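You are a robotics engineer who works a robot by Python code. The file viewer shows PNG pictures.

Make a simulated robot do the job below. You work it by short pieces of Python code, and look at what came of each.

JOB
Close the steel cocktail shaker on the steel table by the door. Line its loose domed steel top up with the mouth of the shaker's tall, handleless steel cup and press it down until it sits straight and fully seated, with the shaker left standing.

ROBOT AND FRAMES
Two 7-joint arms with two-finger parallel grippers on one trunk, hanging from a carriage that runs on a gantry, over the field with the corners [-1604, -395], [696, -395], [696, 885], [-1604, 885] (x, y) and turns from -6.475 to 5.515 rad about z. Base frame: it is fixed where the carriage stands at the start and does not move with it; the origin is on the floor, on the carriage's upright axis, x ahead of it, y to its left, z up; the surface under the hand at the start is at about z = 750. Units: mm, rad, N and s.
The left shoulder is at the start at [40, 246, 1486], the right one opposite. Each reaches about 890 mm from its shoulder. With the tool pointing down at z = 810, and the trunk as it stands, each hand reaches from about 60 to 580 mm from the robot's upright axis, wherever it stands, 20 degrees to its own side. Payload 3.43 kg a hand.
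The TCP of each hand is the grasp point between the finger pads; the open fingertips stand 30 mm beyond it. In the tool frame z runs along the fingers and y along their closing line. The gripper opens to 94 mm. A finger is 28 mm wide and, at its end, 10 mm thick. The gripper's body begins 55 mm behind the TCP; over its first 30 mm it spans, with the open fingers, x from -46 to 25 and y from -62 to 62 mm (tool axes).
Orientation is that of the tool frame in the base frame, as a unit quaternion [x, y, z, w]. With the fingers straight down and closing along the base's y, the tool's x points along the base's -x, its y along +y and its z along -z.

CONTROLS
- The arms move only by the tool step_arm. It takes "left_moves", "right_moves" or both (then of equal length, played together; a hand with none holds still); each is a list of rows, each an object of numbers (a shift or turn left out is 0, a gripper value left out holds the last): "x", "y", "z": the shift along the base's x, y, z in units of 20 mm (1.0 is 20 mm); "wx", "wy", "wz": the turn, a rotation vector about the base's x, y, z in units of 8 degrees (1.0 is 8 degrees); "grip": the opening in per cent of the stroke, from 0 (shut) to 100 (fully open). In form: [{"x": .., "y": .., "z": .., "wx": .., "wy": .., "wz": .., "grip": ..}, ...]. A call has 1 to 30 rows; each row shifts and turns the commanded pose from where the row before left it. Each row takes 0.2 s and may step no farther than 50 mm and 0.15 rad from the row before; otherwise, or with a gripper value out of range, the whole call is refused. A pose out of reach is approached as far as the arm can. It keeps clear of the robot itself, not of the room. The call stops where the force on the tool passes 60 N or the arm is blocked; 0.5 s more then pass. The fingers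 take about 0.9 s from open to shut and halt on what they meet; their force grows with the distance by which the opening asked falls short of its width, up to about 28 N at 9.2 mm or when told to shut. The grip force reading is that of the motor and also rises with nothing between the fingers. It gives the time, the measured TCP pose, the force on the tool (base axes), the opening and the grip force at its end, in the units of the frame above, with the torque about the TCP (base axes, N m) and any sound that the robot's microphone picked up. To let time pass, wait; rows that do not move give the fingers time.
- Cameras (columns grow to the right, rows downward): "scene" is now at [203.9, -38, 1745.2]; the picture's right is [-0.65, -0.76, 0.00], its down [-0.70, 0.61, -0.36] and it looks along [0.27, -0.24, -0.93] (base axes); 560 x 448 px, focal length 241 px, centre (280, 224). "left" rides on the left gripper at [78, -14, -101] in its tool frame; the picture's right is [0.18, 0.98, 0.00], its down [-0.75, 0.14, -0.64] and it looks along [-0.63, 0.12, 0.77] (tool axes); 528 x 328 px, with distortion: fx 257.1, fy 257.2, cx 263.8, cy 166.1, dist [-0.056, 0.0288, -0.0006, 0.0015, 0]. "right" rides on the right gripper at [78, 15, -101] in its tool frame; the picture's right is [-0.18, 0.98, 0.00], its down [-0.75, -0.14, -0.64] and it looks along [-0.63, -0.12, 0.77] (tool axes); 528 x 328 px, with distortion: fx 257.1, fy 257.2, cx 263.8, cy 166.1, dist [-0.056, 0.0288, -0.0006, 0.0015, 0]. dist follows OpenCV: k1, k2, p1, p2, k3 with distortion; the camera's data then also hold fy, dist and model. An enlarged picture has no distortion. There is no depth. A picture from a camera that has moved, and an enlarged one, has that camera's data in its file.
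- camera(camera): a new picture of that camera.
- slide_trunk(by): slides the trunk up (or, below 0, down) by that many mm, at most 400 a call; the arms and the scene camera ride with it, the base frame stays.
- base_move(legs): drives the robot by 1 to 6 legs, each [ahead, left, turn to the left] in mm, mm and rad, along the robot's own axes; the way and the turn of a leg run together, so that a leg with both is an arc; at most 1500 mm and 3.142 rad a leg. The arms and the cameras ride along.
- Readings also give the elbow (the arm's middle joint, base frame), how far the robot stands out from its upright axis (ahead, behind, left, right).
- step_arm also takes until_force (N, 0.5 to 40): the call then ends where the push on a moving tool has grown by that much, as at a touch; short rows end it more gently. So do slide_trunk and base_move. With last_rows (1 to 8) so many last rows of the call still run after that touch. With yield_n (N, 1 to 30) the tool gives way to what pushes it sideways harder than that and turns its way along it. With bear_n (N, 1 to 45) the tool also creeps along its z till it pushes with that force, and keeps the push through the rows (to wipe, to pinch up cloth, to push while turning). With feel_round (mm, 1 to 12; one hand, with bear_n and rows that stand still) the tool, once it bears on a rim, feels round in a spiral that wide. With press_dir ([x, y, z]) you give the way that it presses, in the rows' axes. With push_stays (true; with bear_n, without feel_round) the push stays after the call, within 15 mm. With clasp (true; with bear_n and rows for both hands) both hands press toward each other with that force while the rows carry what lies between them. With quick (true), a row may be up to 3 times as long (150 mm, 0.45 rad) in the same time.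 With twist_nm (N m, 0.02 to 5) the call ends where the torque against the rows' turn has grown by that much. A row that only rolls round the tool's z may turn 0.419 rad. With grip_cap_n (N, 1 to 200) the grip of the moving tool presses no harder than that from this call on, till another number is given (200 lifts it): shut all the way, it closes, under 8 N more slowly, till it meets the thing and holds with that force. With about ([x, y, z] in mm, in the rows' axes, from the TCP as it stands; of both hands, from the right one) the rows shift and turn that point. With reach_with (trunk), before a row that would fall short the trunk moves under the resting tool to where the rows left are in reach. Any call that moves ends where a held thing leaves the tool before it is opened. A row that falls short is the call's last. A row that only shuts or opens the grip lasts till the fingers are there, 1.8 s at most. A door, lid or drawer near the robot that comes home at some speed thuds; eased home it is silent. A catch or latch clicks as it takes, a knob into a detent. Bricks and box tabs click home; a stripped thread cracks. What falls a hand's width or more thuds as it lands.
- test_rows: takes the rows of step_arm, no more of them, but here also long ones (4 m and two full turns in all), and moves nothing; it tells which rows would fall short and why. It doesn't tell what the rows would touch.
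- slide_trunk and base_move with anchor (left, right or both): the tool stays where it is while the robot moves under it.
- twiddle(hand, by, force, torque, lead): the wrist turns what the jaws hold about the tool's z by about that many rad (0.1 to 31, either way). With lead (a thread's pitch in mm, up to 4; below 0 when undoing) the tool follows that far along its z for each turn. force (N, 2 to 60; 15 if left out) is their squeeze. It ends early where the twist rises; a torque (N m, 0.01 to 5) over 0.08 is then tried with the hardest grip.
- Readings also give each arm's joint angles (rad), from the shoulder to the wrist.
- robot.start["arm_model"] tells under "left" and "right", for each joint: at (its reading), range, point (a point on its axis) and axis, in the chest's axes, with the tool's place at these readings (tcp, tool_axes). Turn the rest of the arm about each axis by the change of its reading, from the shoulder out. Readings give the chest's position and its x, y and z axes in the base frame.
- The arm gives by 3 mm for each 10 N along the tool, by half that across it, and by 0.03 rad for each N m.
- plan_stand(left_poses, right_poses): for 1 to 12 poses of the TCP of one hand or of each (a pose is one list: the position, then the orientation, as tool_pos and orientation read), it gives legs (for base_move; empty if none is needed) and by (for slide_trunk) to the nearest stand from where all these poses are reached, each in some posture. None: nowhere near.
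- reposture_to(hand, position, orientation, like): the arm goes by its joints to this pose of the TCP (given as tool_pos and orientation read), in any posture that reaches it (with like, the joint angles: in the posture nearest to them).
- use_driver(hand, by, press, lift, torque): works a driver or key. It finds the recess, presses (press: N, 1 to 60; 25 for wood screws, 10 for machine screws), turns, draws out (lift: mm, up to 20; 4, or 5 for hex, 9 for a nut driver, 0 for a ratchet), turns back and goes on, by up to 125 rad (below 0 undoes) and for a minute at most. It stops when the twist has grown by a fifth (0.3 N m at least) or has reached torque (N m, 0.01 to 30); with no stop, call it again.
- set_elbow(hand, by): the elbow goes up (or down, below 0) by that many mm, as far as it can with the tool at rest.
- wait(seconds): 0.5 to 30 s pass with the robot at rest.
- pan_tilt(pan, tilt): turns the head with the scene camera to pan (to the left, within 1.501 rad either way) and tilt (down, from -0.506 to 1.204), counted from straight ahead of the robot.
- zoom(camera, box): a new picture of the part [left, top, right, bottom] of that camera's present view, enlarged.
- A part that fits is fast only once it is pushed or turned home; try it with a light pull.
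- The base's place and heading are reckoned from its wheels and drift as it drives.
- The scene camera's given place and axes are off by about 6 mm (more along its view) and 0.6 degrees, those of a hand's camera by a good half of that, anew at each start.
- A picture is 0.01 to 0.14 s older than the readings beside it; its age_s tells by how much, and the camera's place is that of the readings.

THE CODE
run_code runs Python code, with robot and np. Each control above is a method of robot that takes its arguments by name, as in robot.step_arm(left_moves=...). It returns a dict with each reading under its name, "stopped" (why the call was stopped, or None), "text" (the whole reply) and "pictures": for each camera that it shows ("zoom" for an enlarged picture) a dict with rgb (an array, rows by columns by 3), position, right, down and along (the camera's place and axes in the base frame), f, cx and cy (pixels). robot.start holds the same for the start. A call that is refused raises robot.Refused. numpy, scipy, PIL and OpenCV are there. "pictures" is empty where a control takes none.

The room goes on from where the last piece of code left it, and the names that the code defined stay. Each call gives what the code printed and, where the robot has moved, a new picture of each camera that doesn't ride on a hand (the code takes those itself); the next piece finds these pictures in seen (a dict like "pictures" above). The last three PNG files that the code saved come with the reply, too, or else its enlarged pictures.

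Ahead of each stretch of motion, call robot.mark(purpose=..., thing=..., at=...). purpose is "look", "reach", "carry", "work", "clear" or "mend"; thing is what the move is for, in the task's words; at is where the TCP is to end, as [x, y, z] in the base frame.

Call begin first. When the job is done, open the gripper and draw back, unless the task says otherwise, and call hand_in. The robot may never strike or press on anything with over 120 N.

Request:
begin()

```text
The code runs in /workdir/runs/start0.
time: 0.0
left_tool_pos: [387.3, -62.2, 1096.8]
left_orientation: [0.0, 1.0, -0.001, 0.0]
left_force: [-0.7, 0.1, 0.7]
left_wrist_torque: [0.02, -0.02, 0.01]
left_gripper_width: 93.9
left_gripper_force: 0.0
left_joint angles: [0.246, -0.141, -0.784, 1.714, 0.185, -1.995, 0.621]
left_elbow: [143.0, 180.3, 1170.1]
right_tool_pos: [399.6, -422.4, 1075.3]
right_orientation: [0.0, 1.0, 0.0, 0.0]
right_force: [0.0, 0.3, 0.5]
right_wrist_torque: [-0.04, 0.0, 0.0]
right_gripper_width: 93.9
right_gripper_force: 0.0
right_joint angles: [0.805, 1.216, -1.07, 1.778, -1.393, -0.286, 2.044]
right_elbow: [156.4, -554.6, 1397.6]
trunk travel left (down, up): [-639.0, 142.0]
robot x, y, heading: [1.3, -0.8, 0.005]
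stands out: [465.0, 94.0, 311.0, 630.0]
chest position: [-0.2, -0.4, 1484.8]
chest axes: [[1.0, 0.0, 0.0], [0.0, 1.0, 0.0], [0.0, 0.0, 1.0]]
head pan, tilt: [-0.714, 1.201]
at 0 s; pictures: scene
```

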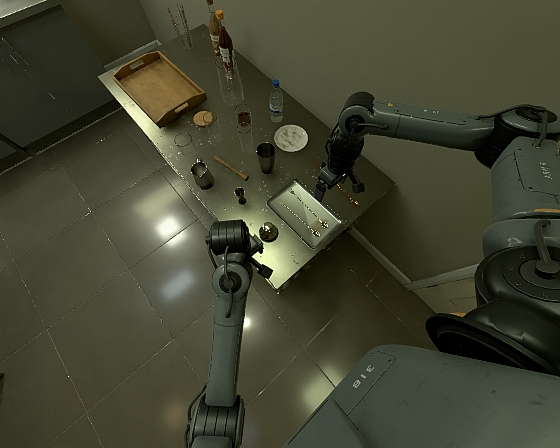

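```python
from PIL import Image
import numpy as np
print(robot.start.keys())
print(robot.start['arm_model'])
def save(p,n,s=1):
    im=Image.fromarray(np.array(p['rgb']).astype(np.uint8))
    if s!=1: im=im.resize((int(im.width*s),int(im.height*s)),Image.LANCZOS)
    im.save(n)
def info(p): return {k:v for k,v in p.items() if k!='rgb'}
s0=robot.start['pictures']['scene']; print(info(s0))
z=robot.zoom(camera='scene',box=[170,110,350,254]); z0=z['pictures']['zoom']; print(info(z0), z0['rgb'].shape)
save(z0,'z0.png',1.5)
l0=robot.camera(camera='left')['pictures']['left']; r0=robot.camera(camera='right')['pictures']['right']
print(info(l0)); print(info(r0))
save(l0,'l0.png',2); save(r0,'r0.png',2)
```

```text
dict_keys(['stopped', 'text', 'time', 'left_tool_pos', 'left_orientation', 'left_force', 'left_wrist_torque', 'left_gripper_width', 'left_gripper_force', 'left_joint angles', 'left_elbow', 'right_tool_pos', 'right_orientation', 'right_force', 'right_wrist_torque', 'right_gripper_width', 'right_gripper_force', 'right_joint angles', 'right_elbow', 'trunk travel left (down, up)', 'robot x, y, heading', 'stands out', 'chest position', 'chest axes', 'head pan, tilt', 'pictures', 'arm_model'])
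{'left': {'at': [0.24679, -0.14102, -0.78313, 1.71409, 0.18553, -1.99404, 0.62064], 'range': [[-1.15192, 2.96706], [-0.40143, 2.56563], [-2.56563, 2.56563], [0.03491, 2.51327], [-1.46608, 1.46608], [-2.00713, 2.00713], [-3.00197, 3.00197]], 'point': [[40.0, 173.2, 0.0], [40.0, 246.2, 0.0], [64.6, 231.9, -97.6], [142.7, 176.7, -316.8], [329.1, -20.8, -231.1], [387.1, -62.2, -199.0], [387.1, -62.2, -254.0]], 'axis': [[0.0, -1.0, 0.0], [0.9697, 0.0, 0.2444], [-0.2419, 0.1406, 0.9601], [-0.7084, -0.7017, -0.0757], [-0.3341, 0.2389, 0.9117], [-0.5816, -0.8135, 0.0], [0.0, 0.0001, 1.0]], 'slides': [False, False, False, False, False, False, False], 'tcp': [387.1, -62.2, -389.0], 'tool_axes': [[-1.0, 0.0001, 0.0], [0.0001, 1.0, -0.0001], [0.0, -0.0001, -1.0]]}, 'right': {'at': [0.80425, 1.2158, -1.07041, 1.77936, -1.39225, -0.28641, 2.04343], 'range': [[-1.15192, 2.96706], [-0.40143, 2.56563], [-2.56563, 2.56563], [0.03491, 2.51327], [-1.46608, 1.46608], [-2.00713, 2.00713], [-3.00197, 3.00197]], 'point': [[40.0, -173.2, 0.0], [40.0, -246.2, 0.0], [65.5, -341.5, -24.5], [153.8, -554.3, -88.7], [409.0, -441.6, -145.8], [398.9, -422.0, -220.7], [399.0, -422.0, -275.7]], 'axis': [[0.0, -1.0, 0.0], [-0.6936, 0.0, -0.7203], [0.2504, -0.9376, -0.2411], [0.2846, -0.1668, 0.944], [0.4365, -0.8542, -0.2825], [0.8905, 0.4551, 0.0], [0.0, -0.0001, -1.0]], 'slides': [False, False, False, False, False, False, False], 'tcp': [399.0, -422.0, -410.7], 'tool_axes': [[-1.0, 0.0003, 0.0], [0.0003, 1.0, -0.0001], [0.0, -0.0001, -1.0]]}}
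{'position': array([ 203.9,  -38. , 1745.2]), 'right': array([-0.6544, -0.7562,  0.    ]), 'down': array([-0.7048,  0.6099, -0.3624]), 'along': array([ 0.274 , -0.2371, -0.932 ]), 'f': 241.0, 'cx': 280.0, 'cy': 224.0, 'age_s': 0.094}
{'position': array([ 203.9,  -38. , 1745.2]), 'right': array([-0.6544, -0.7562,  0.    ]), 'down': array([-0.7048,  0.6099, -0.3624]), 'along': array([ 0.274 , -0.2371, -0.932 ]), 'f': 749.8, 'cx': 342.2, 'cy': 354.7, 'age_s': 0.094} (448, 560, 3)
{'position': array([ 310. ,  -75.4, 1196. ]), 'right': array([-1.844e-01,  9.828e-01,  4.000e-04]), 'down': array([0.7537, 0.1411, 0.6418]), 'along': array([ 0.6308,  0.1187, -0.7668]), 'f': 257.1, 'cx': 263.8, 'cy': 166.1, 'fy': 257.2, 'dist': array([-0.056 ,  0.0288, -0.0006,  0.0015,  0.    ]), 'model': 'radial', 'age_s': 0.077}
{'position': array([ 320.9, -408.1, 1174.5]), 'right': array([0.1844, 0.9829, 0.0016]), 'down': array([ 0.7526, -0.1422,  0.6429]), 'along': array([ 0.6322, -0.1173, -0.7659]), 'f': 257.1, 'cx': 263.8, 'cy': 166.1, 'fy': 257.2, 'dist': array([-0.056 ,  0.0288, -0.0006,  0.0015,  0.    ]), 'model': 'radial', 'age_s': 0.07}
at 0 s; pictures: z0.png, l0.png, r0.png
```

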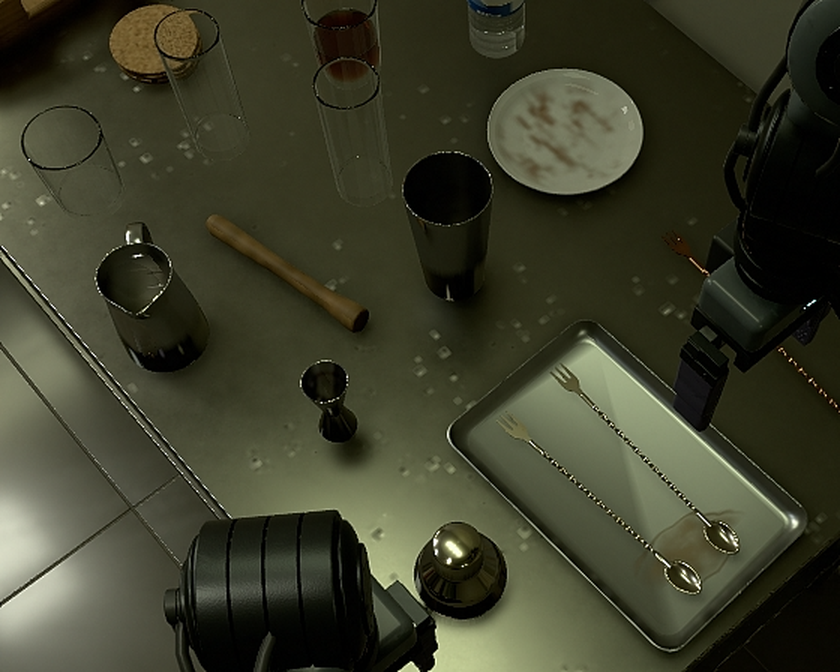

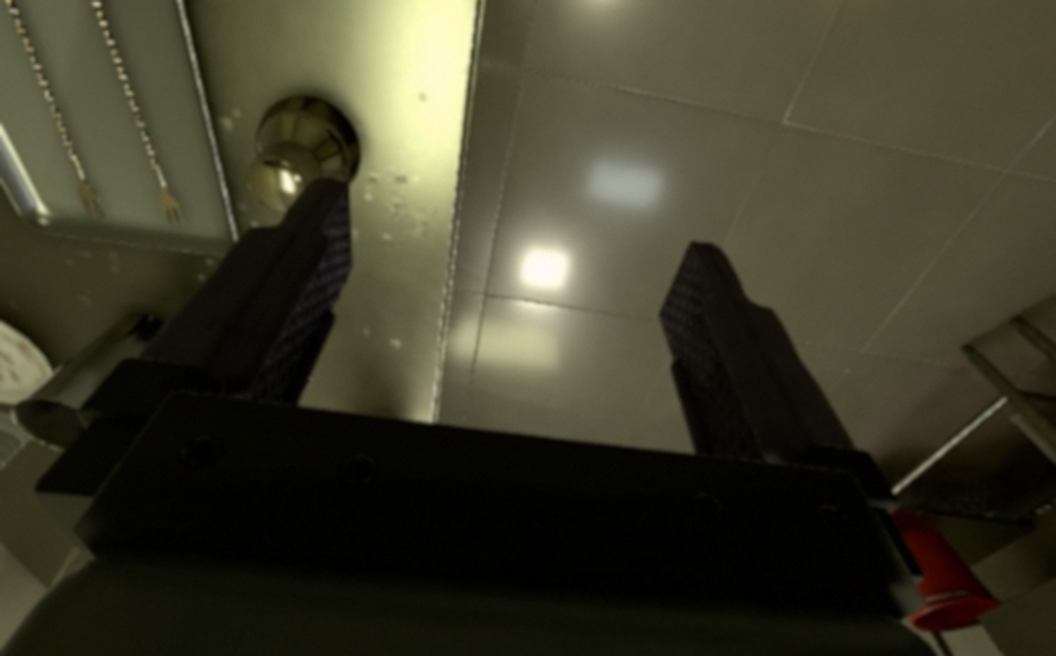

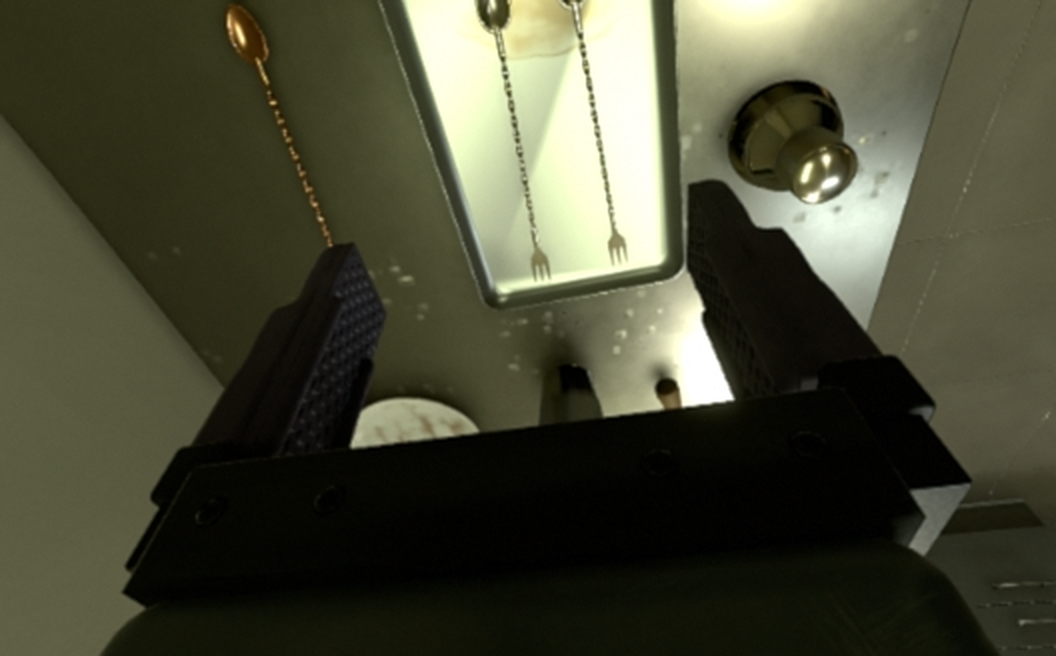

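```python
zt=robot.zoom(camera='scene',box=[243,212,293,252])['pictures']['zoom']; print(info(zt))
zc=robot.zoom(camera='scene',box=[238,135,294,180])['pictures']['zoom']; print(info(zc))
zr=robot.zoom(camera='right',box=[340,30,460,110])['pictures']['zoom']; print(info(zr),zr['rgb'].shape)
def saveg(p,n,s=1,g=0.6):
    a=(255*(np.array(p['rgb'])/255.)**g).astype(np.uint8)
    im=Image.fromarray(a)
    if s!=1: im=im.resize((int(im.width*s),int(im.height*s)),Image.BICUBIC)
    im.save(n)
saveg(zt,'zt.png',2);saveg(zc,'zc.png',2);saveg(zr,'zr.png',2)
```

```text
{'position': array([ 203.9,  -38. , 1745.2]), 'right': array([-0.6544, -0.7562,  0.    ]), 'down': array([-0.7048,  0.6099, -0.3624]), 'along': array([ 0.274 , -0.2371, -0.932 ]), 'f': 2699.4, 'cx': 414.4, 'cy': 134.4, 'age_s': 0.094}
{'position': array([ 203.9,  -38. , 1745.2]), 'right': array([-0.6544, -0.7562,  0.    ]), 'down': array([-0.7048,  0.6099, -0.3624]), 'along': array([ 0.274 , -0.2371, -0.932 ]), 'f': 2399.4, 'cx': 419.4, 'cy': 886.0, 'age_s': 0.094}
{'position': array([ 320.9, -408.1, 1174.5]), 'right': array([0.1844, 0.9829, 0.0016]), 'down': array([ 0.7526, -0.1422,  0.6429]), 'along': array([ 0.6322, -0.1173, -0.7659]), 'f': 1018.8, 'cx': -285.3, 'cy': 551.6, 'age_s': 0.07} (328, 528, 3)
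at 0 s; pictures: zt.png, zc.png, zr.png
```

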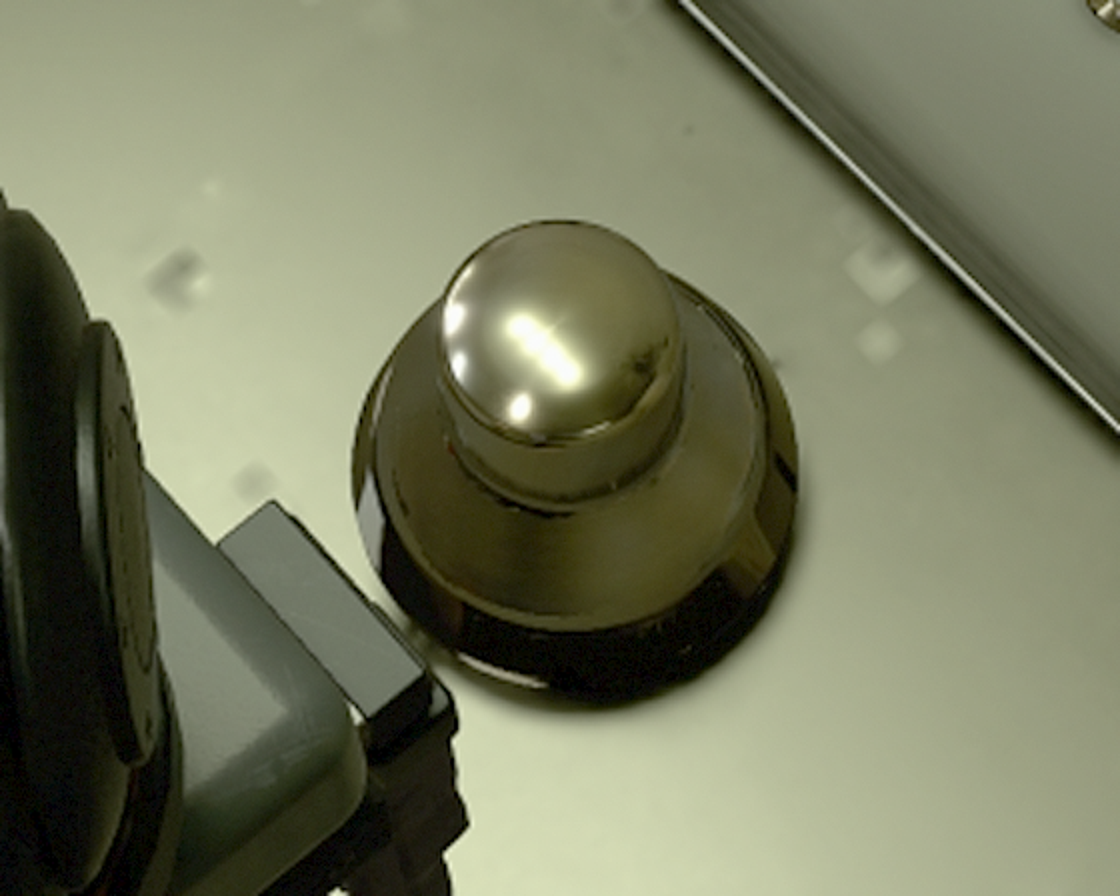

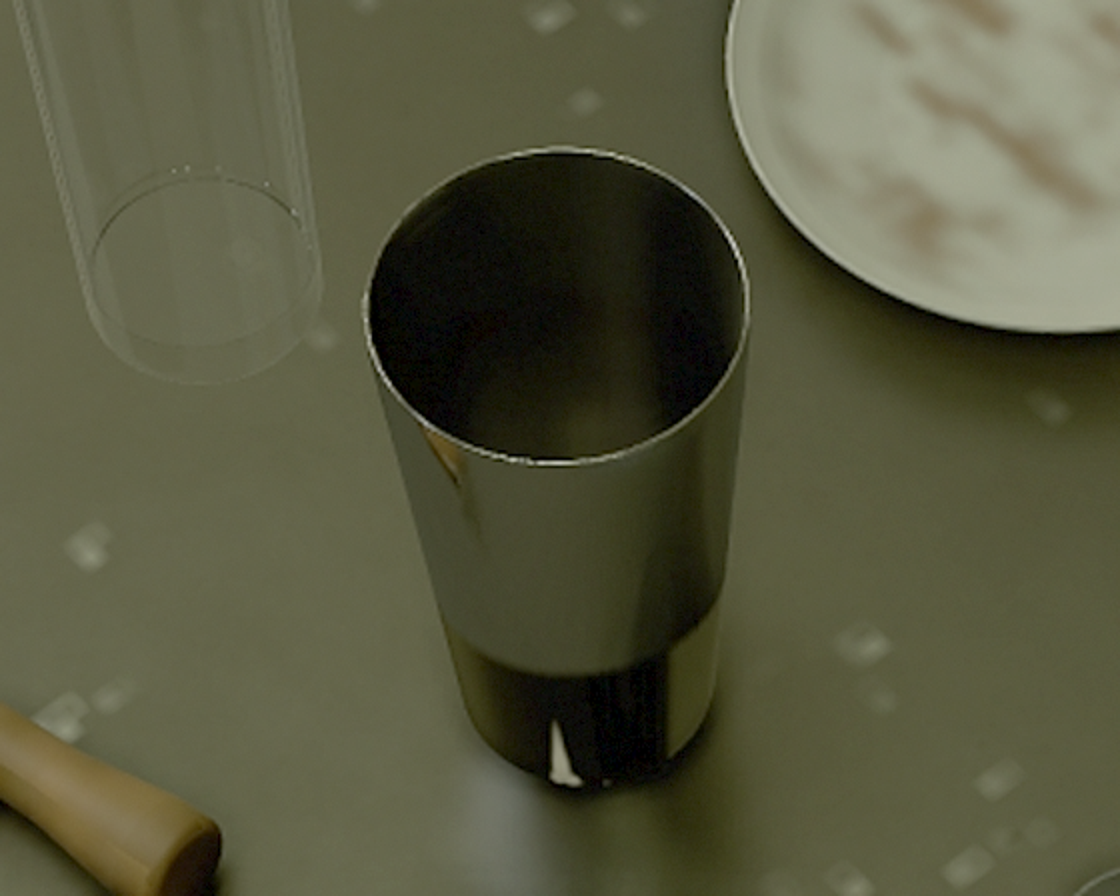

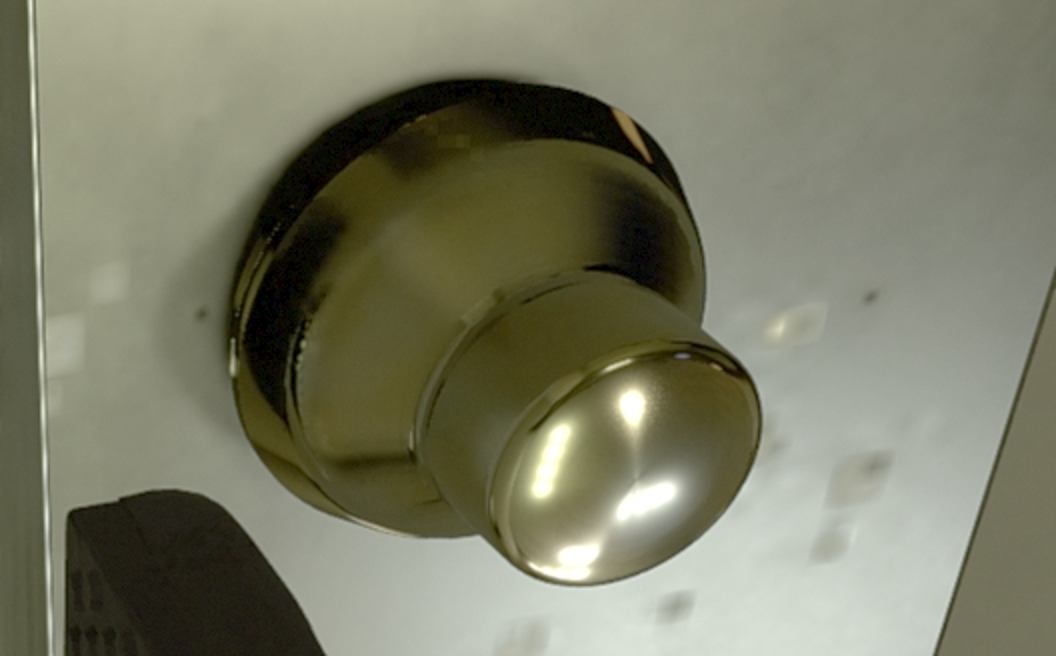

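```python
zl=robot.zoom(camera='left',box=[95,35,215,115])['pictures']['zoom']; print(info(zl))
zl2=robot.zoom(camera='left',box=[0,145,130,230])['pictures']['zoom']; print(info(zl2))
zr2=robot.zoom(camera='right',box=[230,145,350,225])['pictures']['zoom']; print(info(zr2))
saveg(zl,'zl.png',2);saveg(zl2,'zl2.png',2);saveg(zr2,'zr2.png',2)
def ray(p,u,v):
    d=p['along']+p['right']*(u-p['cx'])/p['f']+p['down']*(v-p['cy'])/p.get('fy',p['f'])
    return np.array(p['position'],float),d/np.linalg.norm(d)
def onz(p,u,v,z):
    o,d=ray(p,u,v); return o+d*(z-o[2])/d[2]
def proj(p,X):
    d=np.atleast_2d(X)-p['position']
    return np.stack([p['cx']+p['f']*(d@p['right'])/(d@p['along']),p['cy']+p.get('fy',p['f'])*(d@p['down'])/(d@p['along'])],-1)
def tri(obs):
    A=np.zeros((3,3));b=np.zeros(3);rs=[]
    for p,u,v in obs:
        o,d=ray(p,u,v);M=np.eye(3)-np.outer(d,d);A+=M;b+=M@o;rs.append((o,M))
    X=np.linalg.solve(A,b);return X,[round(np.linalg.norm(M@(X-o)),1) for o,M in rs]
def circ(P):
    P=np.array(P)[:,:2];A=np.c_[2*P,np.ones(len(P))];s=np.linalg.lstsq(A,(P**2).sum(1),rcond=None)[0]
    r=np.sqrt(s[2]+s[0]**2+s[1]**2);return s[:2].round(1),round(r,1),np.round(np.linalg.norm(P-s[:2],axis=1)-r,1)
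print(tri([(zt,689/2,130/2),(zr,202/2,314/2)]))
print(tri([(zt,880/2,270/2),(zr,55/2,345/2)]))
print(tri([(zt,180/2,280/2),(zr,858/2,480/2)]))
print(tri([(zt,560/2,325/2),(zr,635/2,470/2)]))
for z_ in (750,760): 
    print(circ([onz(zt,u/2,v/2,z_) for u,v in [(352,480),(400,630),(480,686),(580,708),(690,680),(770,600),(800,490)]]))
    print(circ([onz(zr,u/2,v/2,z_) for u,v in [(229,330),(250,225),(320,135),(400,92),(490,78),(580,92)]]))
rim=[(363,310),(385,240),(450,178),(560,147),(660,172),(725,230),(749,300),(725,375),(660,438),(555,464),(450,440),(385,380)]
for z_ in (880,900,920): print(z_,circ([onz(zc,u/2,v/2,z_) for u,v in rim]))
print(circ([onz(zc,u/2,v/2,750) for u,v in [(468,715),(495,755),(545,785),(600,790),(660,772),(700,735),(714,695)]]))
```

```text
{'position': array([ 310. ,  -75.4, 1196. ]), 'right': array([-1.844e-01,  9.828e-01,  4.000e-04]), 'down': array([0.7537, 0.1411, 0.6418]), 'along': array([ 0.6308,  0.1187, -0.7668]), 'f': 1014.7, 'cx': 703.7, 'cy': 530.9, 'age_s': 0.077}
{'position': array([ 310. ,  -75.4, 1196. ]), 'right': array([-1.844e-01,  9.828e-01,  4.000e-04]), 'down': array([0.7537, 0.1411, 0.6418]), 'along': array([ 0.6308,  0.1187, -0.7668]), 'f': 964.2, 'cx': 1029.5, 'cy': 80.7, 'age_s': 0.077}
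{'position': array([ 320.9, -408.1, 1174.5]), 'right': array([0.1844, 0.9829, 0.0016]), 'down': array([ 0.7526, -0.1422,  0.6429]), 'along': array([ 0.6322, -0.1173, -0.7659]), 'f': 1047.4, 'cx': 156.3, 'cy': 86.3, 'age_s': 0.07}
(array([ 510.7864328 , -282.12376323,  762.0934087 ]), [np.float64(21.4), np.float64(21.4)])
(array([ 497.0529913 , -303.65968305,  734.24913427]), [np.float64(2.8), np.float64(2.8)])
(array([ 536.79416793, -178.20367529,  816.24654378]), [np.float64(16.1), np.float64(16.1)])
(array([ 498.49560398, -227.28945761,  831.77352089]), [np.float64(2.5), np.float64(2.5)])
(array([ 493.3, -223.5]), np.float64(43.7), array([ 0.2,  0.1, -0.5,  0. ,  0.5, -0. , -0.2]))
(array([ 493.9, -234.2]), np.float64(38.9), array([-0.5,  0.6,  0.8, -0.5, -1.4,  1. ]))
(array([ 490.4, -221.7]), np.float64(43.3), array([ 0.2,  0.1, -0.5,  0. ,  0.5, -0. , -0.2]))
(array([ 489.9, -238.3]), np.float64(38.0), array([-0.5,  0.6,  0.8, -0.5, -1.3,  1. ]))
880 (array([ 760.4, -437.5]), np.float64(42.1), array([ 0.2, -0.3, -0.3,  0.5, -0. , -0.2,  0.2, -0.4,  0.2,  0. ,  0.1,
       -0.1]))
900 (array([ 747.5, -428.2]), np.float64(41.2), array([ 0.2, -0.3, -0.3,  0.5, -0. , -0.2,  0.2, -0.4,  0.2,  0. ,  0.1,
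       -0.1]))
920 (array([ 734.7, -419. ]), np.float64(40.2), array([ 0.2, -0.3, -0.3,  0.4, -0. , -0.2,  0.2, -0.4,  0.2,  0. ,  0.1,
       -0.1]))
(array([ 751.9, -431.8]), np.float64(30.7), array([ 0.1, -0.2,  0.1, -0.1,  0.1,  0.2, -0.2]))
at 0 s; pictures: zl.png, zl2.png, zr2.png
```

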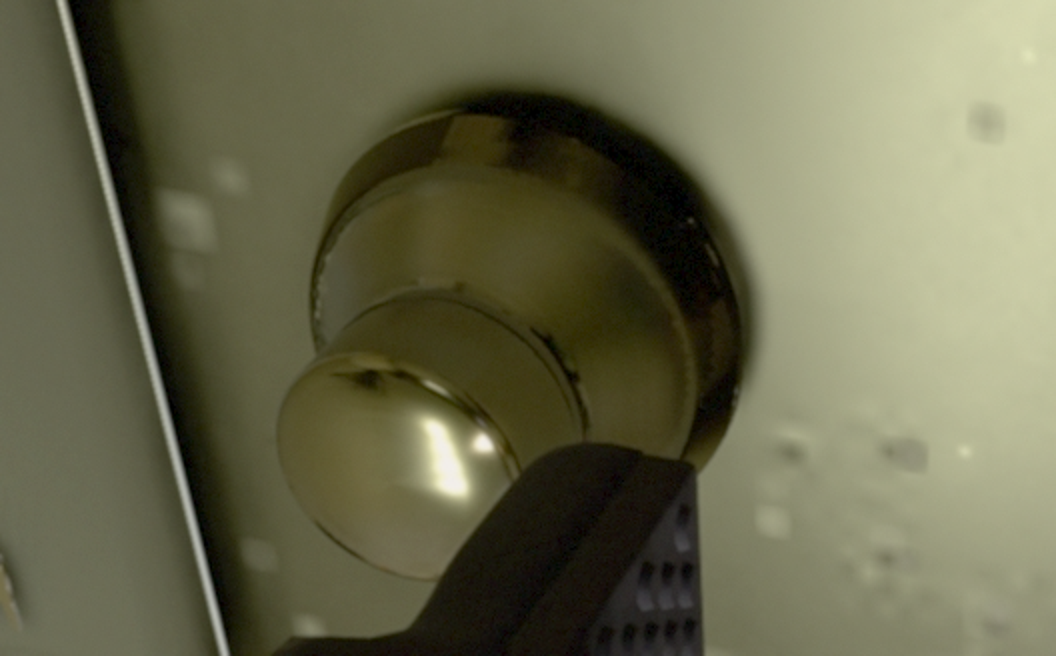

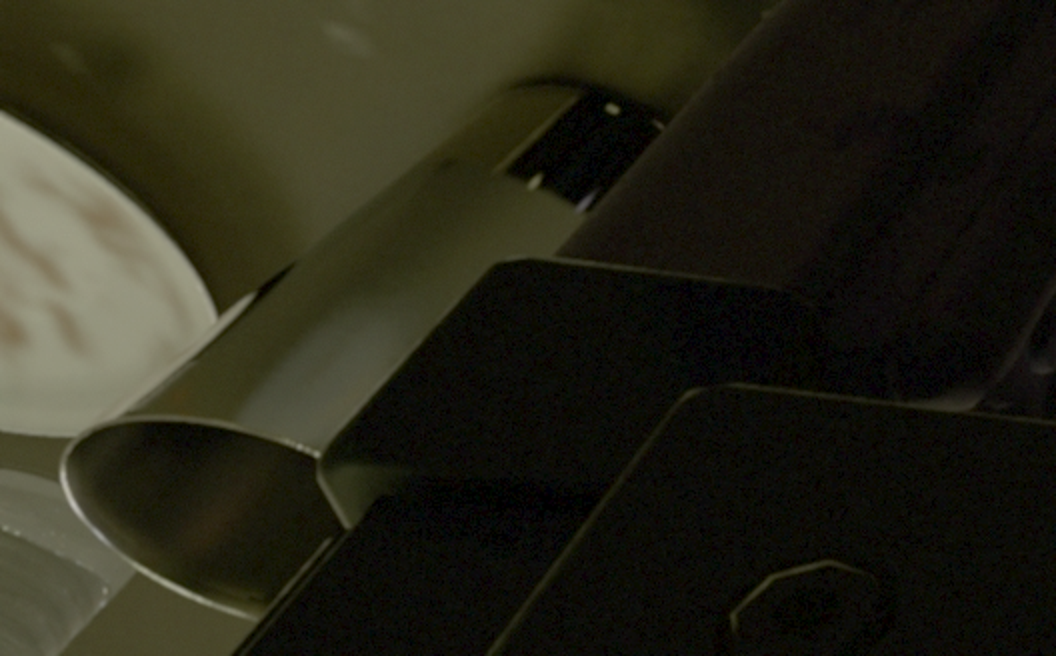

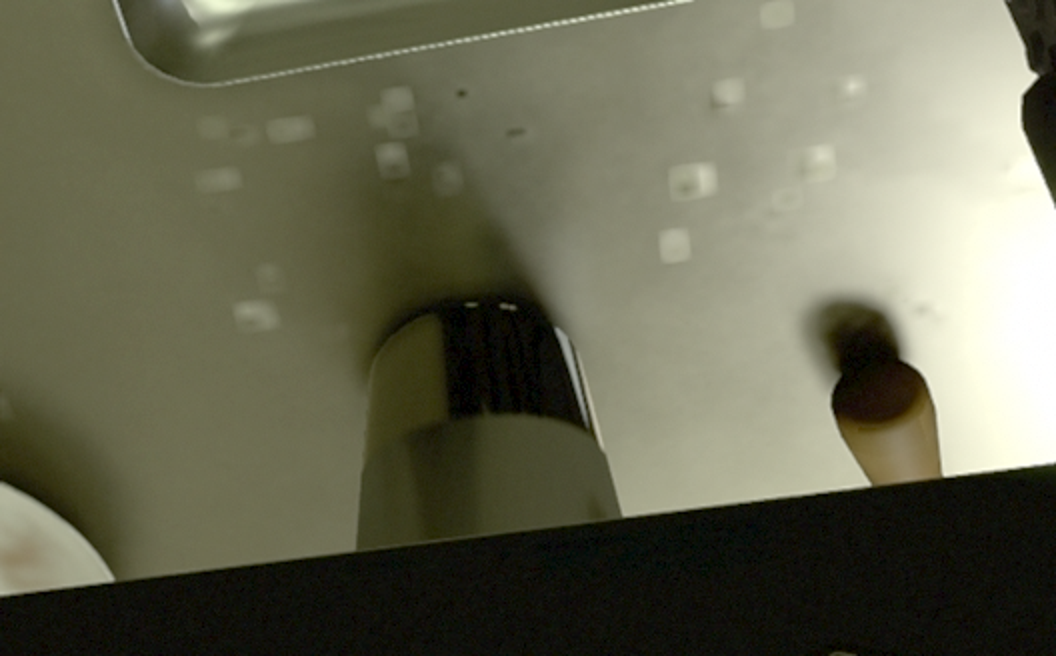

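```python
import cv2
def projd(p,X):
    d=np.atleast_2d(X)-p['position']
    x=(d@p['right'])/(d@p['along']);y=(d@p['down'])/(d@p['along'])
    if 'dist' in p:
        k1,k2,p1,p2,k3=p['dist'];r2=x*x+y*y;k=1+k1*r2+k2*r2*r2
        x,y=x*k+2*p1*x*y+p2*(r2+2*x*x),y*k+p1*(r2+2*y*y)+2*p2*x*y
    return np.stack([p['cx']+p['f']*x,p['cy']+p.get('fy',p['f'])*y],-1)
def ortho(p,x0,x1,y0,y1,z,s=2,g=0.6):
    xs=np.arange(x0,x1,1/s);ys=np.arange(y1,y0,-1/s)
    X,Y=np.meshgrid(xs,ys);uv=projd(p,np.c_[X.ravel(),Y.ravel(),np.full(X.size,z)]).astype(np.float32)
    a=(255*(np.array(p['rgb'])/255.)**g).astype(np.uint8)
    return cv2.remap(a,uv[:,0].reshape(X.shape),uv[:,1].reshape(X.shape),cv2.INTER_CUBIC)
zs=robot.zoom(camera='scene',box=[225,155,345,251])['pictures']['zoom']
zrw=robot.zoom(camera='right',box=[180,20,480,215])['pictures']['zoom']
zlw=robot.zoom(camera='left',box=[0,20,270,190])['pictures']['zoom']
for p,n in ((zs,'os.png'),(zrw,'or.png'),(zlw,'ol.png')):
    Image.fromarray(ortho(p,380,820,-560,-130,750)).save(n)
```

```text
at 0 s; pictures: os.png, or.png, ol.png
```

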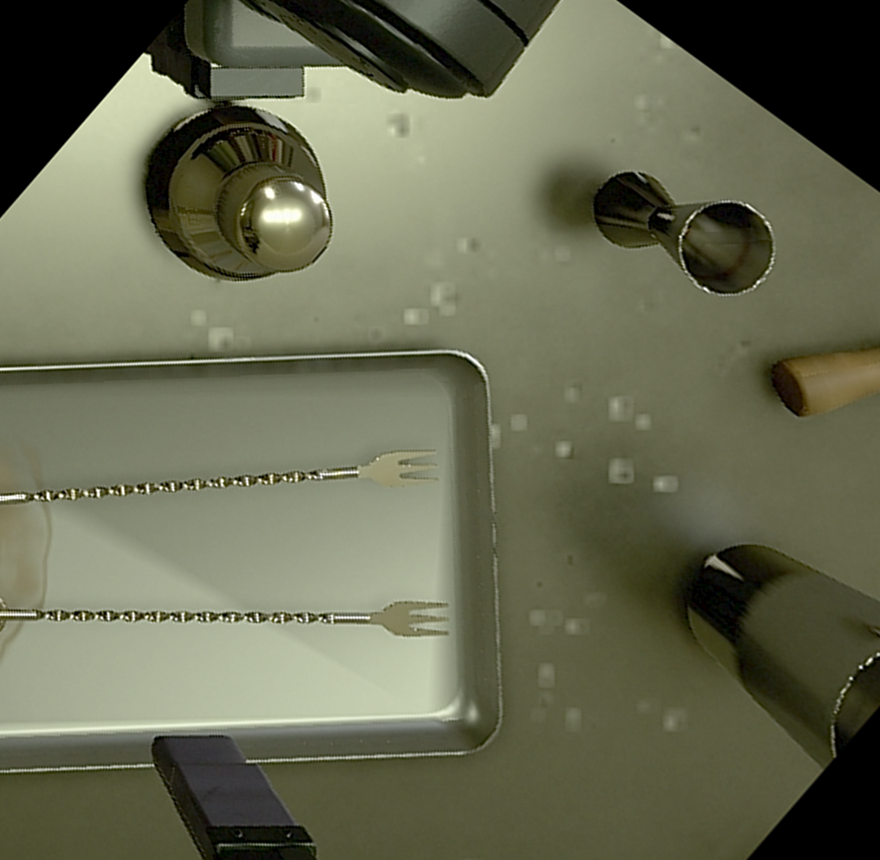

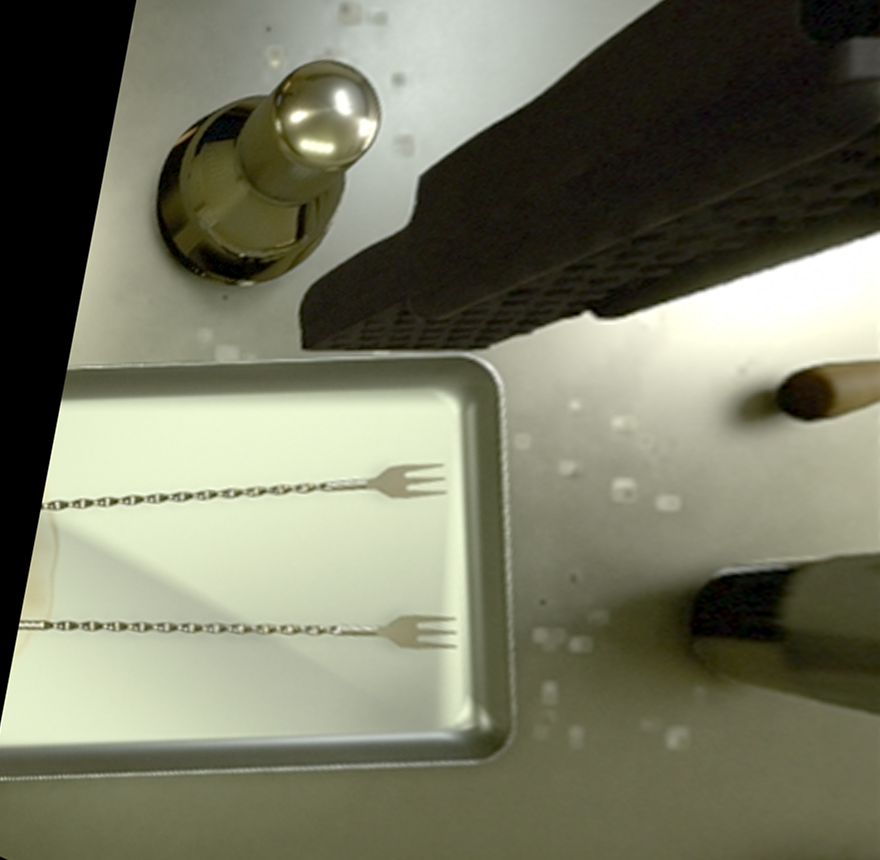

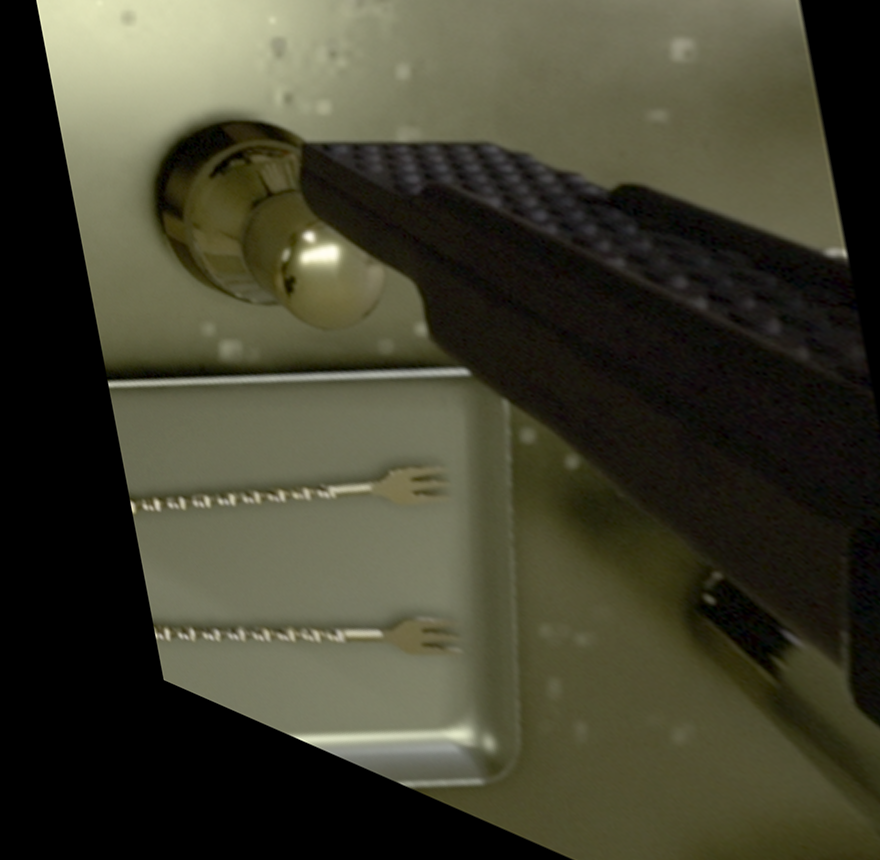

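```python
from scipy.optimize import least_squares
from scipy.spatial.transform import Rotation as Rot
def o2w(u,v): return np.array([380+u/2,-130-v/2,750.])
spk={ 'A':{'s':(221,339),'r':(227,353),'l':(231,350)},
'B':{'s':(198,317),'r':(205,335),'l':(208,329)},
'C':{'s':(519,423),'r':(523,441),'l':(528,436)},
'D':{'s':(564,450),'r':(568,468),'l':(573,462)},
'E':{'s':(546,675),'r':(549,692),'l':(554,687)},
'F':{'s':(573,718),'r':(576,736),'l':(580,731)},
'G':{'s':(673,720),'r':(677,738),'l':(682,734)},
'H':{'s':(399,126),'r':(405,145)},
'I':{'s':(665,484),'r':(668,502)},
'J':{'s':(621,471),'r':(624,490)},
'K':{'r':(399,79),'l':(403,71)},
'L':{'r':(275,56),'l':(279,47)},
'M':{'r':(268,29),'l':(274,20)}}
cams={'s':zs,'r':zrw,'l':zlw}
obs=[(k,c,proj(cams[c],o2w(*uv))[0]) for k,d in spk.items() for c,uv in d.items()]
def adj(p,e):
    q=dict(p);R=Rot.from_rotvec(e[3:]).as_matrix()
    q['position']=p['position']+e[:3]
    for k in('right','down','along'): q[k]=R@p[k]
    return q
H=lambda L:[(u/2-.25,v/2-.25) for u,v in L]
C={'rim':[('s',zt,H([(352,480),(400,630),(480,686),(580,706),(690,680),(770,600),(800,490),(785,390),(735,315),(368,400),(410,330)])),
          ('r',zr,H([(229,330),(250,228),(320,137),(400,93),(490,79),(580,92),(238,410),(275,475)])),
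          ('l',zl,H([(325,220),(370,150),(430,114),(520,98),(620,122),(700,195),(742,290),(740,390)]))],
   'captop':[('s',zt,H([(441,330),(470,255),(555,219),(640,250),(680,330)])),
          ('r',zr,H([(762,420),(740,490),(670,558),(585,586),(520,570),(745,368)])),
          ('l',zl,H([(277,430),(290,485),(340,543),(420,577),(295,380)]))],
   'capbot':[('s',zt,H([(460,455),(500,495),(560,512),(630,490),(675,435)])),
          ('r',zr,H([(415,440),(440,365),(500,300),(590,268),(650,285)])),
          ('l',zl,H([(350,320),(430,287),(510,315),(565,370),(587,430)]))],
   'cuprim':[('s',zc,H(rim)),('l',zl2,H([(318,454),(240,428),(160,417),(95,429),(64,470),(85,522),(140,567),(200,597),(250,616)]))],
   'cupbot':[('s',zc,H([(468,715),(495,755),(545,785),(600,790),(660,772),(700,735),(714,695)])),('r',zr2,H([(372,362),(400,325),(440,303),(490,296),(535,306),(565,332)]))]}
keys=list(spk)
def res(x):
    e={c:x[6*i:6*i+6] for i,c in enumerate('srl')};zt_=x[18];r=[]
    for c,(a,b) in zip('srl',[(6,.0105),(3.3,.006),(3.3,.006)]): r+=list(e[c][:3]/a*1.5)+list(e[c][3:]/b*1.5)
    r.append((zt_-750)/5)
    P=x[33:].reshape(-1,2)
    for k,c,uv in obs: r+=list((onz(adj(cams[c],e[c]),*uv,zt_)[:2]-P[keys.index(k)])/0.6)
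    top=x[19:21];cup=x[21:23]
    for i,(n,cc) in enumerate([('rim',top),('captop',top),('capbot',top),('cuprim',cup),('cupbot',cup)]):
        z_,R_=x[23+2*i:25+2*i]
        for c,p,L in C[n]:
            q=adj(p,e[c]);r+=[(np.linalg.norm(onz(q,u,v,z_)[:2]-cc)-R_)/0.5 for u,v in L]
    r.append((x[31]-zt_-1)/1)
    return np.array(r)
x0=np.r_[np.zeros(18),750,500,-230,755,-438,760,43,825,21,800,22,895,41,750,30,np.array([o2w(*spk[k]['r'])[:2] for k in keys]).ravel()]
S=least_squares(res,x0,x_scale='jac');x=S.x
np.set_printoptions(suppress=True,precision=4,linewidth=150)
print(x[:18].reshape(3,6));print('table',x[18],'top',x[19:21],'cup',x[21:23]);print(x[23:33].reshape(-1,2));print(np.sqrt(np.mean(S.fun**2)))
print(np.sqrt(np.diag(np.linalg.inv(S.jac.T@S.jac)))[18:33])
X0=x.copy()
q=[0,1,0,0]
print(robot.plan_stand(right_poses=[[503,-230,830]+q,[756,-439,1010]+q,[756,-439,950]+q]))
print(robot.plan_stand(left_poses=[[503,-230,830]+q,[756,-439,1010]+q,[756,-439,950]+q]))
```

```text
[[ 3.8994 -2.1013 -5.0826 -0.0018 -0.003  -0.0054]
 [ 0.04    0.7173  1.4934  0.0051 -0.0004  0.0022]
 [-1.2198 -0.0817 -0.011   0.0022 -0.0016 -0.0006]]
table 750.2862245714786 top [ 497.9262 -228.4331] cup [ 754.9525 -436.9999]
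[[755.6177  43.9869]
 [838.1514  21.7195]
 [806.8542  23.0571]
 [892.692   41.2851]
 [751.0114  30.5034]]
1.2309953289974285
[2.9388 1.9639 1.6876 3.0682 2.3588 2.8658 0.2524 2.4925 0.2573 2.6559 0.2874 2.3495 0.2622 2.985  0.34  ]
{'stopped': None, 'text': 'legs: [[225.0, -75.0, 0.0]]\nby: -100.0', 'legs': [[225.0, -75.0, 0.0]], 'by': -100.0, 'pictures': {}}
{'stopped': None, 'text': 'legs: [[375.0, -392.0, 0.0]]\nby: 0.0', 'legs': [[375.0, -392.0, 0.0]], 'by': 0.0, 'pictures': {}}
at 0 s; pictures: scene
```

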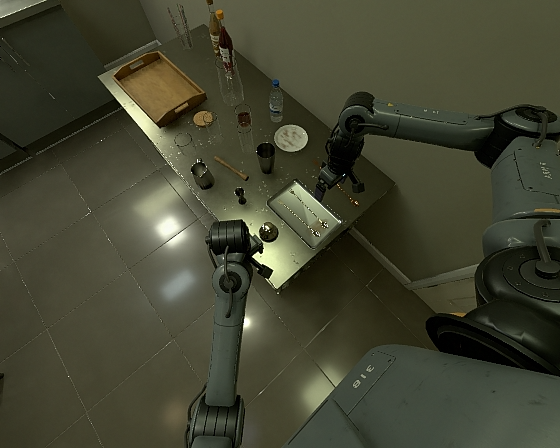

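```python
E={c:X0[6*i:6*i+6] for i,c in enumerate('srl')}
def ring(c,z,r,n=120):
    t=np.linspace(0,2*np.pi,n);return np.c_[c[0]+r*np.cos(t),c[1]+r*np.sin(t),np.full(n,z)]
def over(p,rings,n,s=2,g=0.5):
    a=(255*(np.array(p['rgb'])/255.)**g).astype(np.uint8);a=cv2.resize(a,None,fx=s,fy=s,interpolation=cv2.INTER_CUBIC)
    cols=[(255,0,0),(0,255,255),(255,0,255),(0,0,255),(255,255,0)]
    for i,Rg in enumerate(rings):
        for u,v in (projd(p,Rg)+.5)*s-.5:
            if abs(u)<5000 and abs(v)<5000: cv2.circle(a,(int(round(u)),int(round(v))),1,cols[i%5],-1)
    Image.fromarray(a).save(n)
top=X0[19:21];cup=X0[21:23]
rs=[ring(top,750.3,43.5),ring(top,765,43.5),ring(top,807,23),ring(top,838,21.7),ring(top,785,37)]
over(adj(zr,E['r']),rs,'a.png');over(adj(zl,E['l']),rs,'b.png');over(adj(zt,E['s']),rs,'c.png')
def row(d,w=(0,0,0),g=None):
    r={'x':d[0]/20,'y':d[1]/20,'z':d[2]/20,'wx':w[0]/np.radians(8),'wy':w[1]/np.radians(8),'wz':w[2]/np.radians(8)}
    r={k:float(v) for k,v in r.items()}
    if g is not None: r['grip']=float(g)
    return r
print(robot.test_rows(right_moves=[row([98,194,-150]),row([0,0,-85]),row([0,0,200]),row([257,-209,0]),row([0,0,-80])])['text'])
print(robot.test_rows(left_moves=[row([110,-166,-170]),row([0,0,-85]),row([0,0,200])])['text'])
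for uv in [(279,291),(396,183),(98,76),(203,23),(410,285)]: print(onz(s0,*uv,750),onz(s0,*uv,0))
```

```text
right hand would fall short: row 4, 5 (row 4: joint 3 at its end (1 is at the shoulder); short by 124.0 mm and 0.0 rad; no clear posture reaches the last pose from here; with reach_with the robot looks for a place from which the rows are in reach)
left hand would fall short: row 1, 2, 3 (row 1: the arm would meet the robot's body; short by 229.0 mm and 0.0 rad; no clear posture reaches the last pose from here; it does with the tool turned by [-0.367, -0.367, 0.0] rad about the base axes; with reach_with the robot looks for a place from which the rows are in reach)
[ 281.7382 -100.0633  750.    ] [ 340.3984 -146.8352    0.    ]
[ 294.1445 -843.9497  750.    ] [  362.1543 -1451.3273     0.    ]
[1888.6658  -94.914   750.    ] [3158.3345 -137.8053    0.    ]
[1896.2599 -834.7365  750.    ] [ 3171.6516 -1435.171      0.    ]
[ -46.3167 -514.9633  750.    ] [-234.8843 -874.4112    0.    ]
at 0 s; pictures: scene, a.png, b.png, c.png
```

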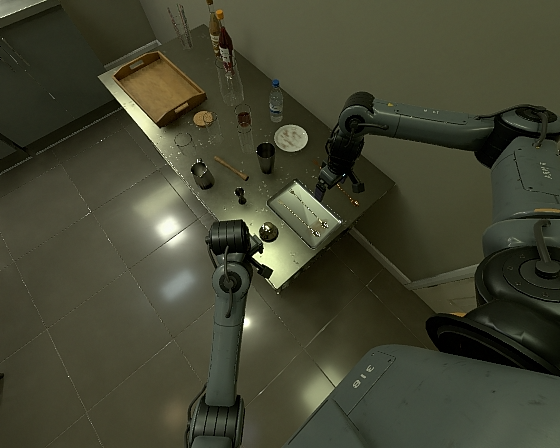

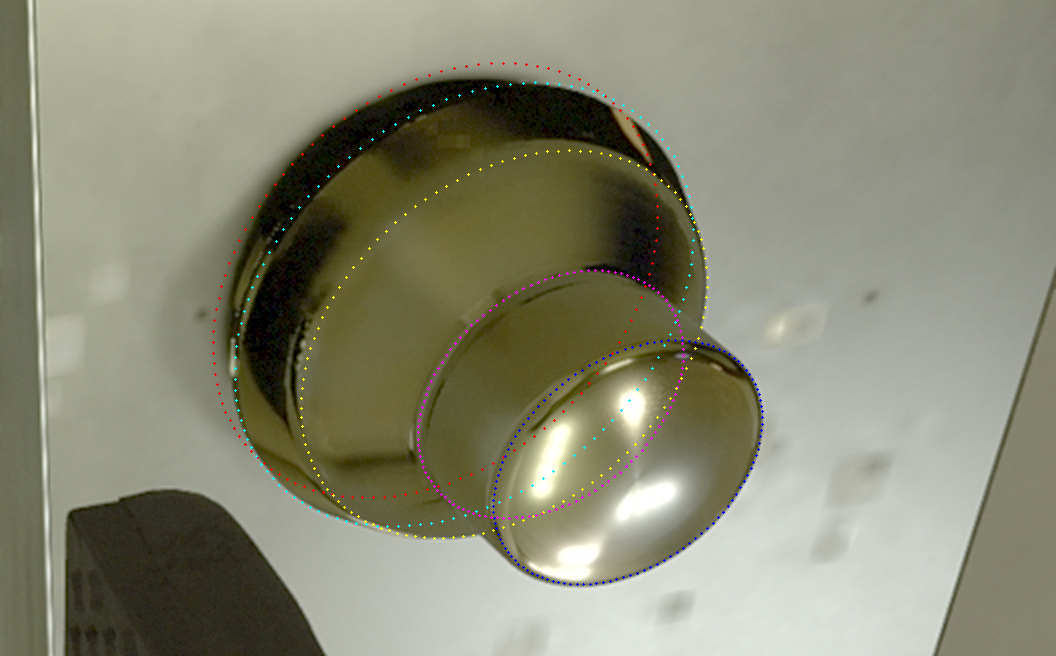

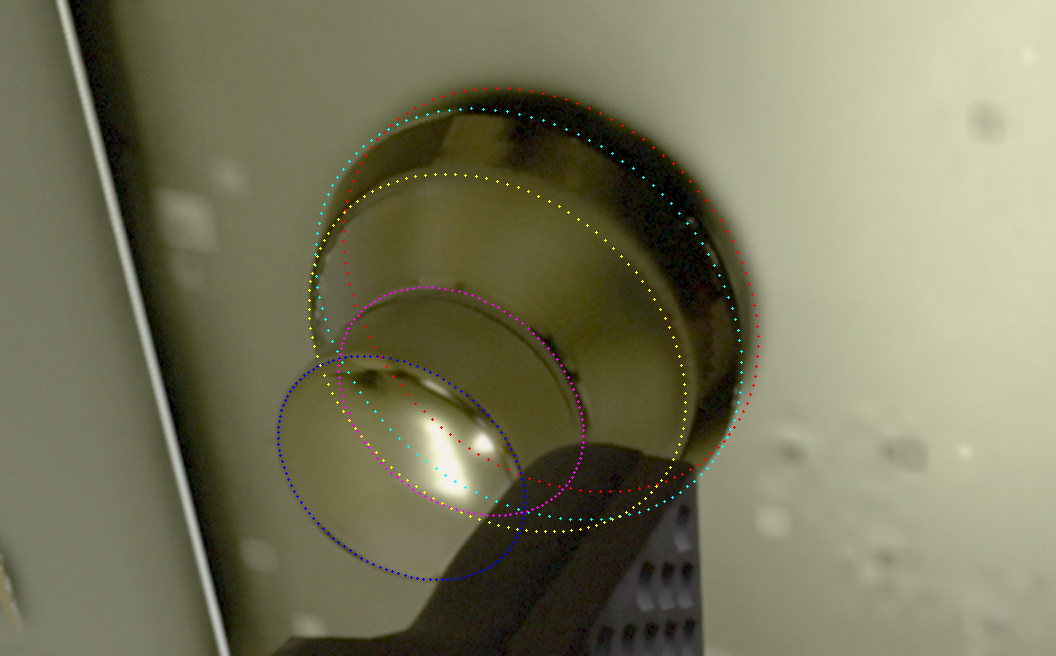

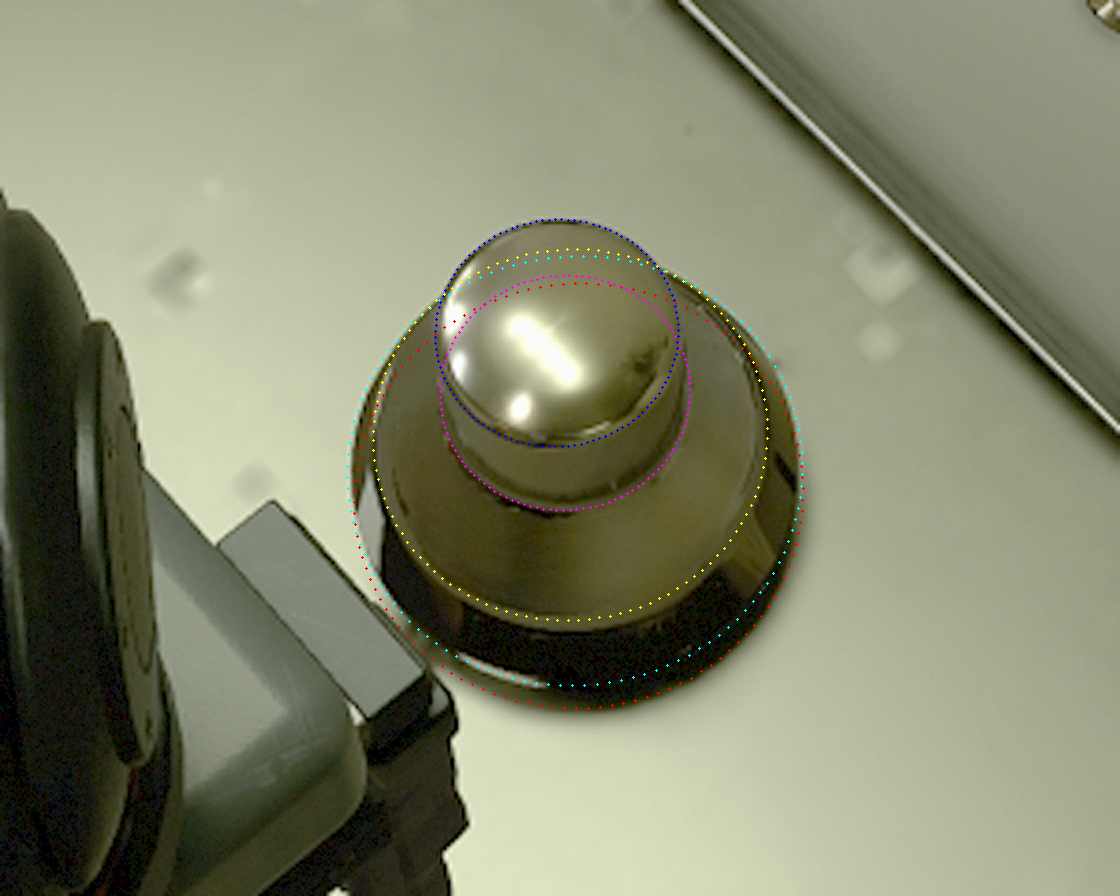

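```python
def bez(ctrl,n,g=None,w=(0,0,0)):
    ctrl=np.array(ctrl,float)
    def B(t):
        P=ctrl.copy()
        while len(P)>1:P=P[:-1]*(1-t)+P[1:]*t
        return P[0]
    ts=np.linspace(0,1,400);Q=np.array([B(t) for t in ts]);L=np.r_[0,np.cumsum(np.linalg.norm(np.diff(Q,axis=0),axis=1))]
    s=(1-np.cos(np.linspace(0,np.pi,n+1)))/2;s=0.75*s+0.25*np.linspace(0,1,n+1)
    P=np.array([B(np.interp(a*L[-1],L,ts)) for a in s])
    return [row(d,np.array(w)*ds,g) for d,ds in zip(np.diff(P,axis=0),np.diff(s))]
def show(r,h='right'):
    print({k:r[k] for k in r if k.startswith(h) or k in('stopped','time','robot x, y, heading','chest position','stands out')})
p=np.array(robot.start['right_tool_pos']);T=np.array([498,-228.5,900])
rows=bez([p,[490,-245,1000],T],9,g=80)
print(robot.test_rows(right_moves=rows)['text'])
robot.mark(purpose='reach',thing='domed steel top',at=[498,-228.5,840])
r=robot.step_arm(right_moves=rows);print(r['text'])
r1=robot.camera(camera='right')['pictures']['right'];saveg(r1,'r1.png',2)
over(r1,rs,'r1o.png')
```

```text
every row is in reach
time: 2.3
left_tool_pos: [387.2, -62.2, 1096.7]
left_orientation: [0.0, 1.0, -0.001, 0.0]
left_force: [0.6, 0.4, -0.6]
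left_wrist_torque: [0.02, 0.02, 0.02]
left_gripper_width: 93.9
left_gripper_force: 0.0
left_joint angles: [0.248, -0.141, -0.784, 1.716, 0.185, -1.997, 0.621]
left_elbow: [144.6, 175.3, 1165.7]
right_tool_pos: [496.0, -228.3, 899.4]
right_orientation: [0.0, 1.0, 0.0, -0.001]
right_force: [0.0, 0.9, 0.3]
right_wrist_torque: [0.04, 0.01, 0.02]
right_gripper_width: 74.9
right_gripper_force: 0.1
right_joint angles: [0.932, 0.496, -1.494, 1.065, -1.075, -0.36, 2.026]
right_elbow: [297.4, -381.8, 1297.7]
right joints allow a turn about the tool's z of: [3.84, -5.585]
trunk travel left (down, up): [-639.0, 142.0]
robot x, y, heading: [1.3, -0.8, 0.005]
stands out: [565.0, 94.0, 311.0, 452.0]
chest position: [0.1, -0.3, 1485.1]
chest axes: [[1.0, 0.0, 0.0], [0.0, 1.0, 0.0], [0.0, 0.0, 1.0]]
head pan, tilt: [-0.714, 1.201]
at 2 s; pictures: scene, r1.png, r1o.png
```

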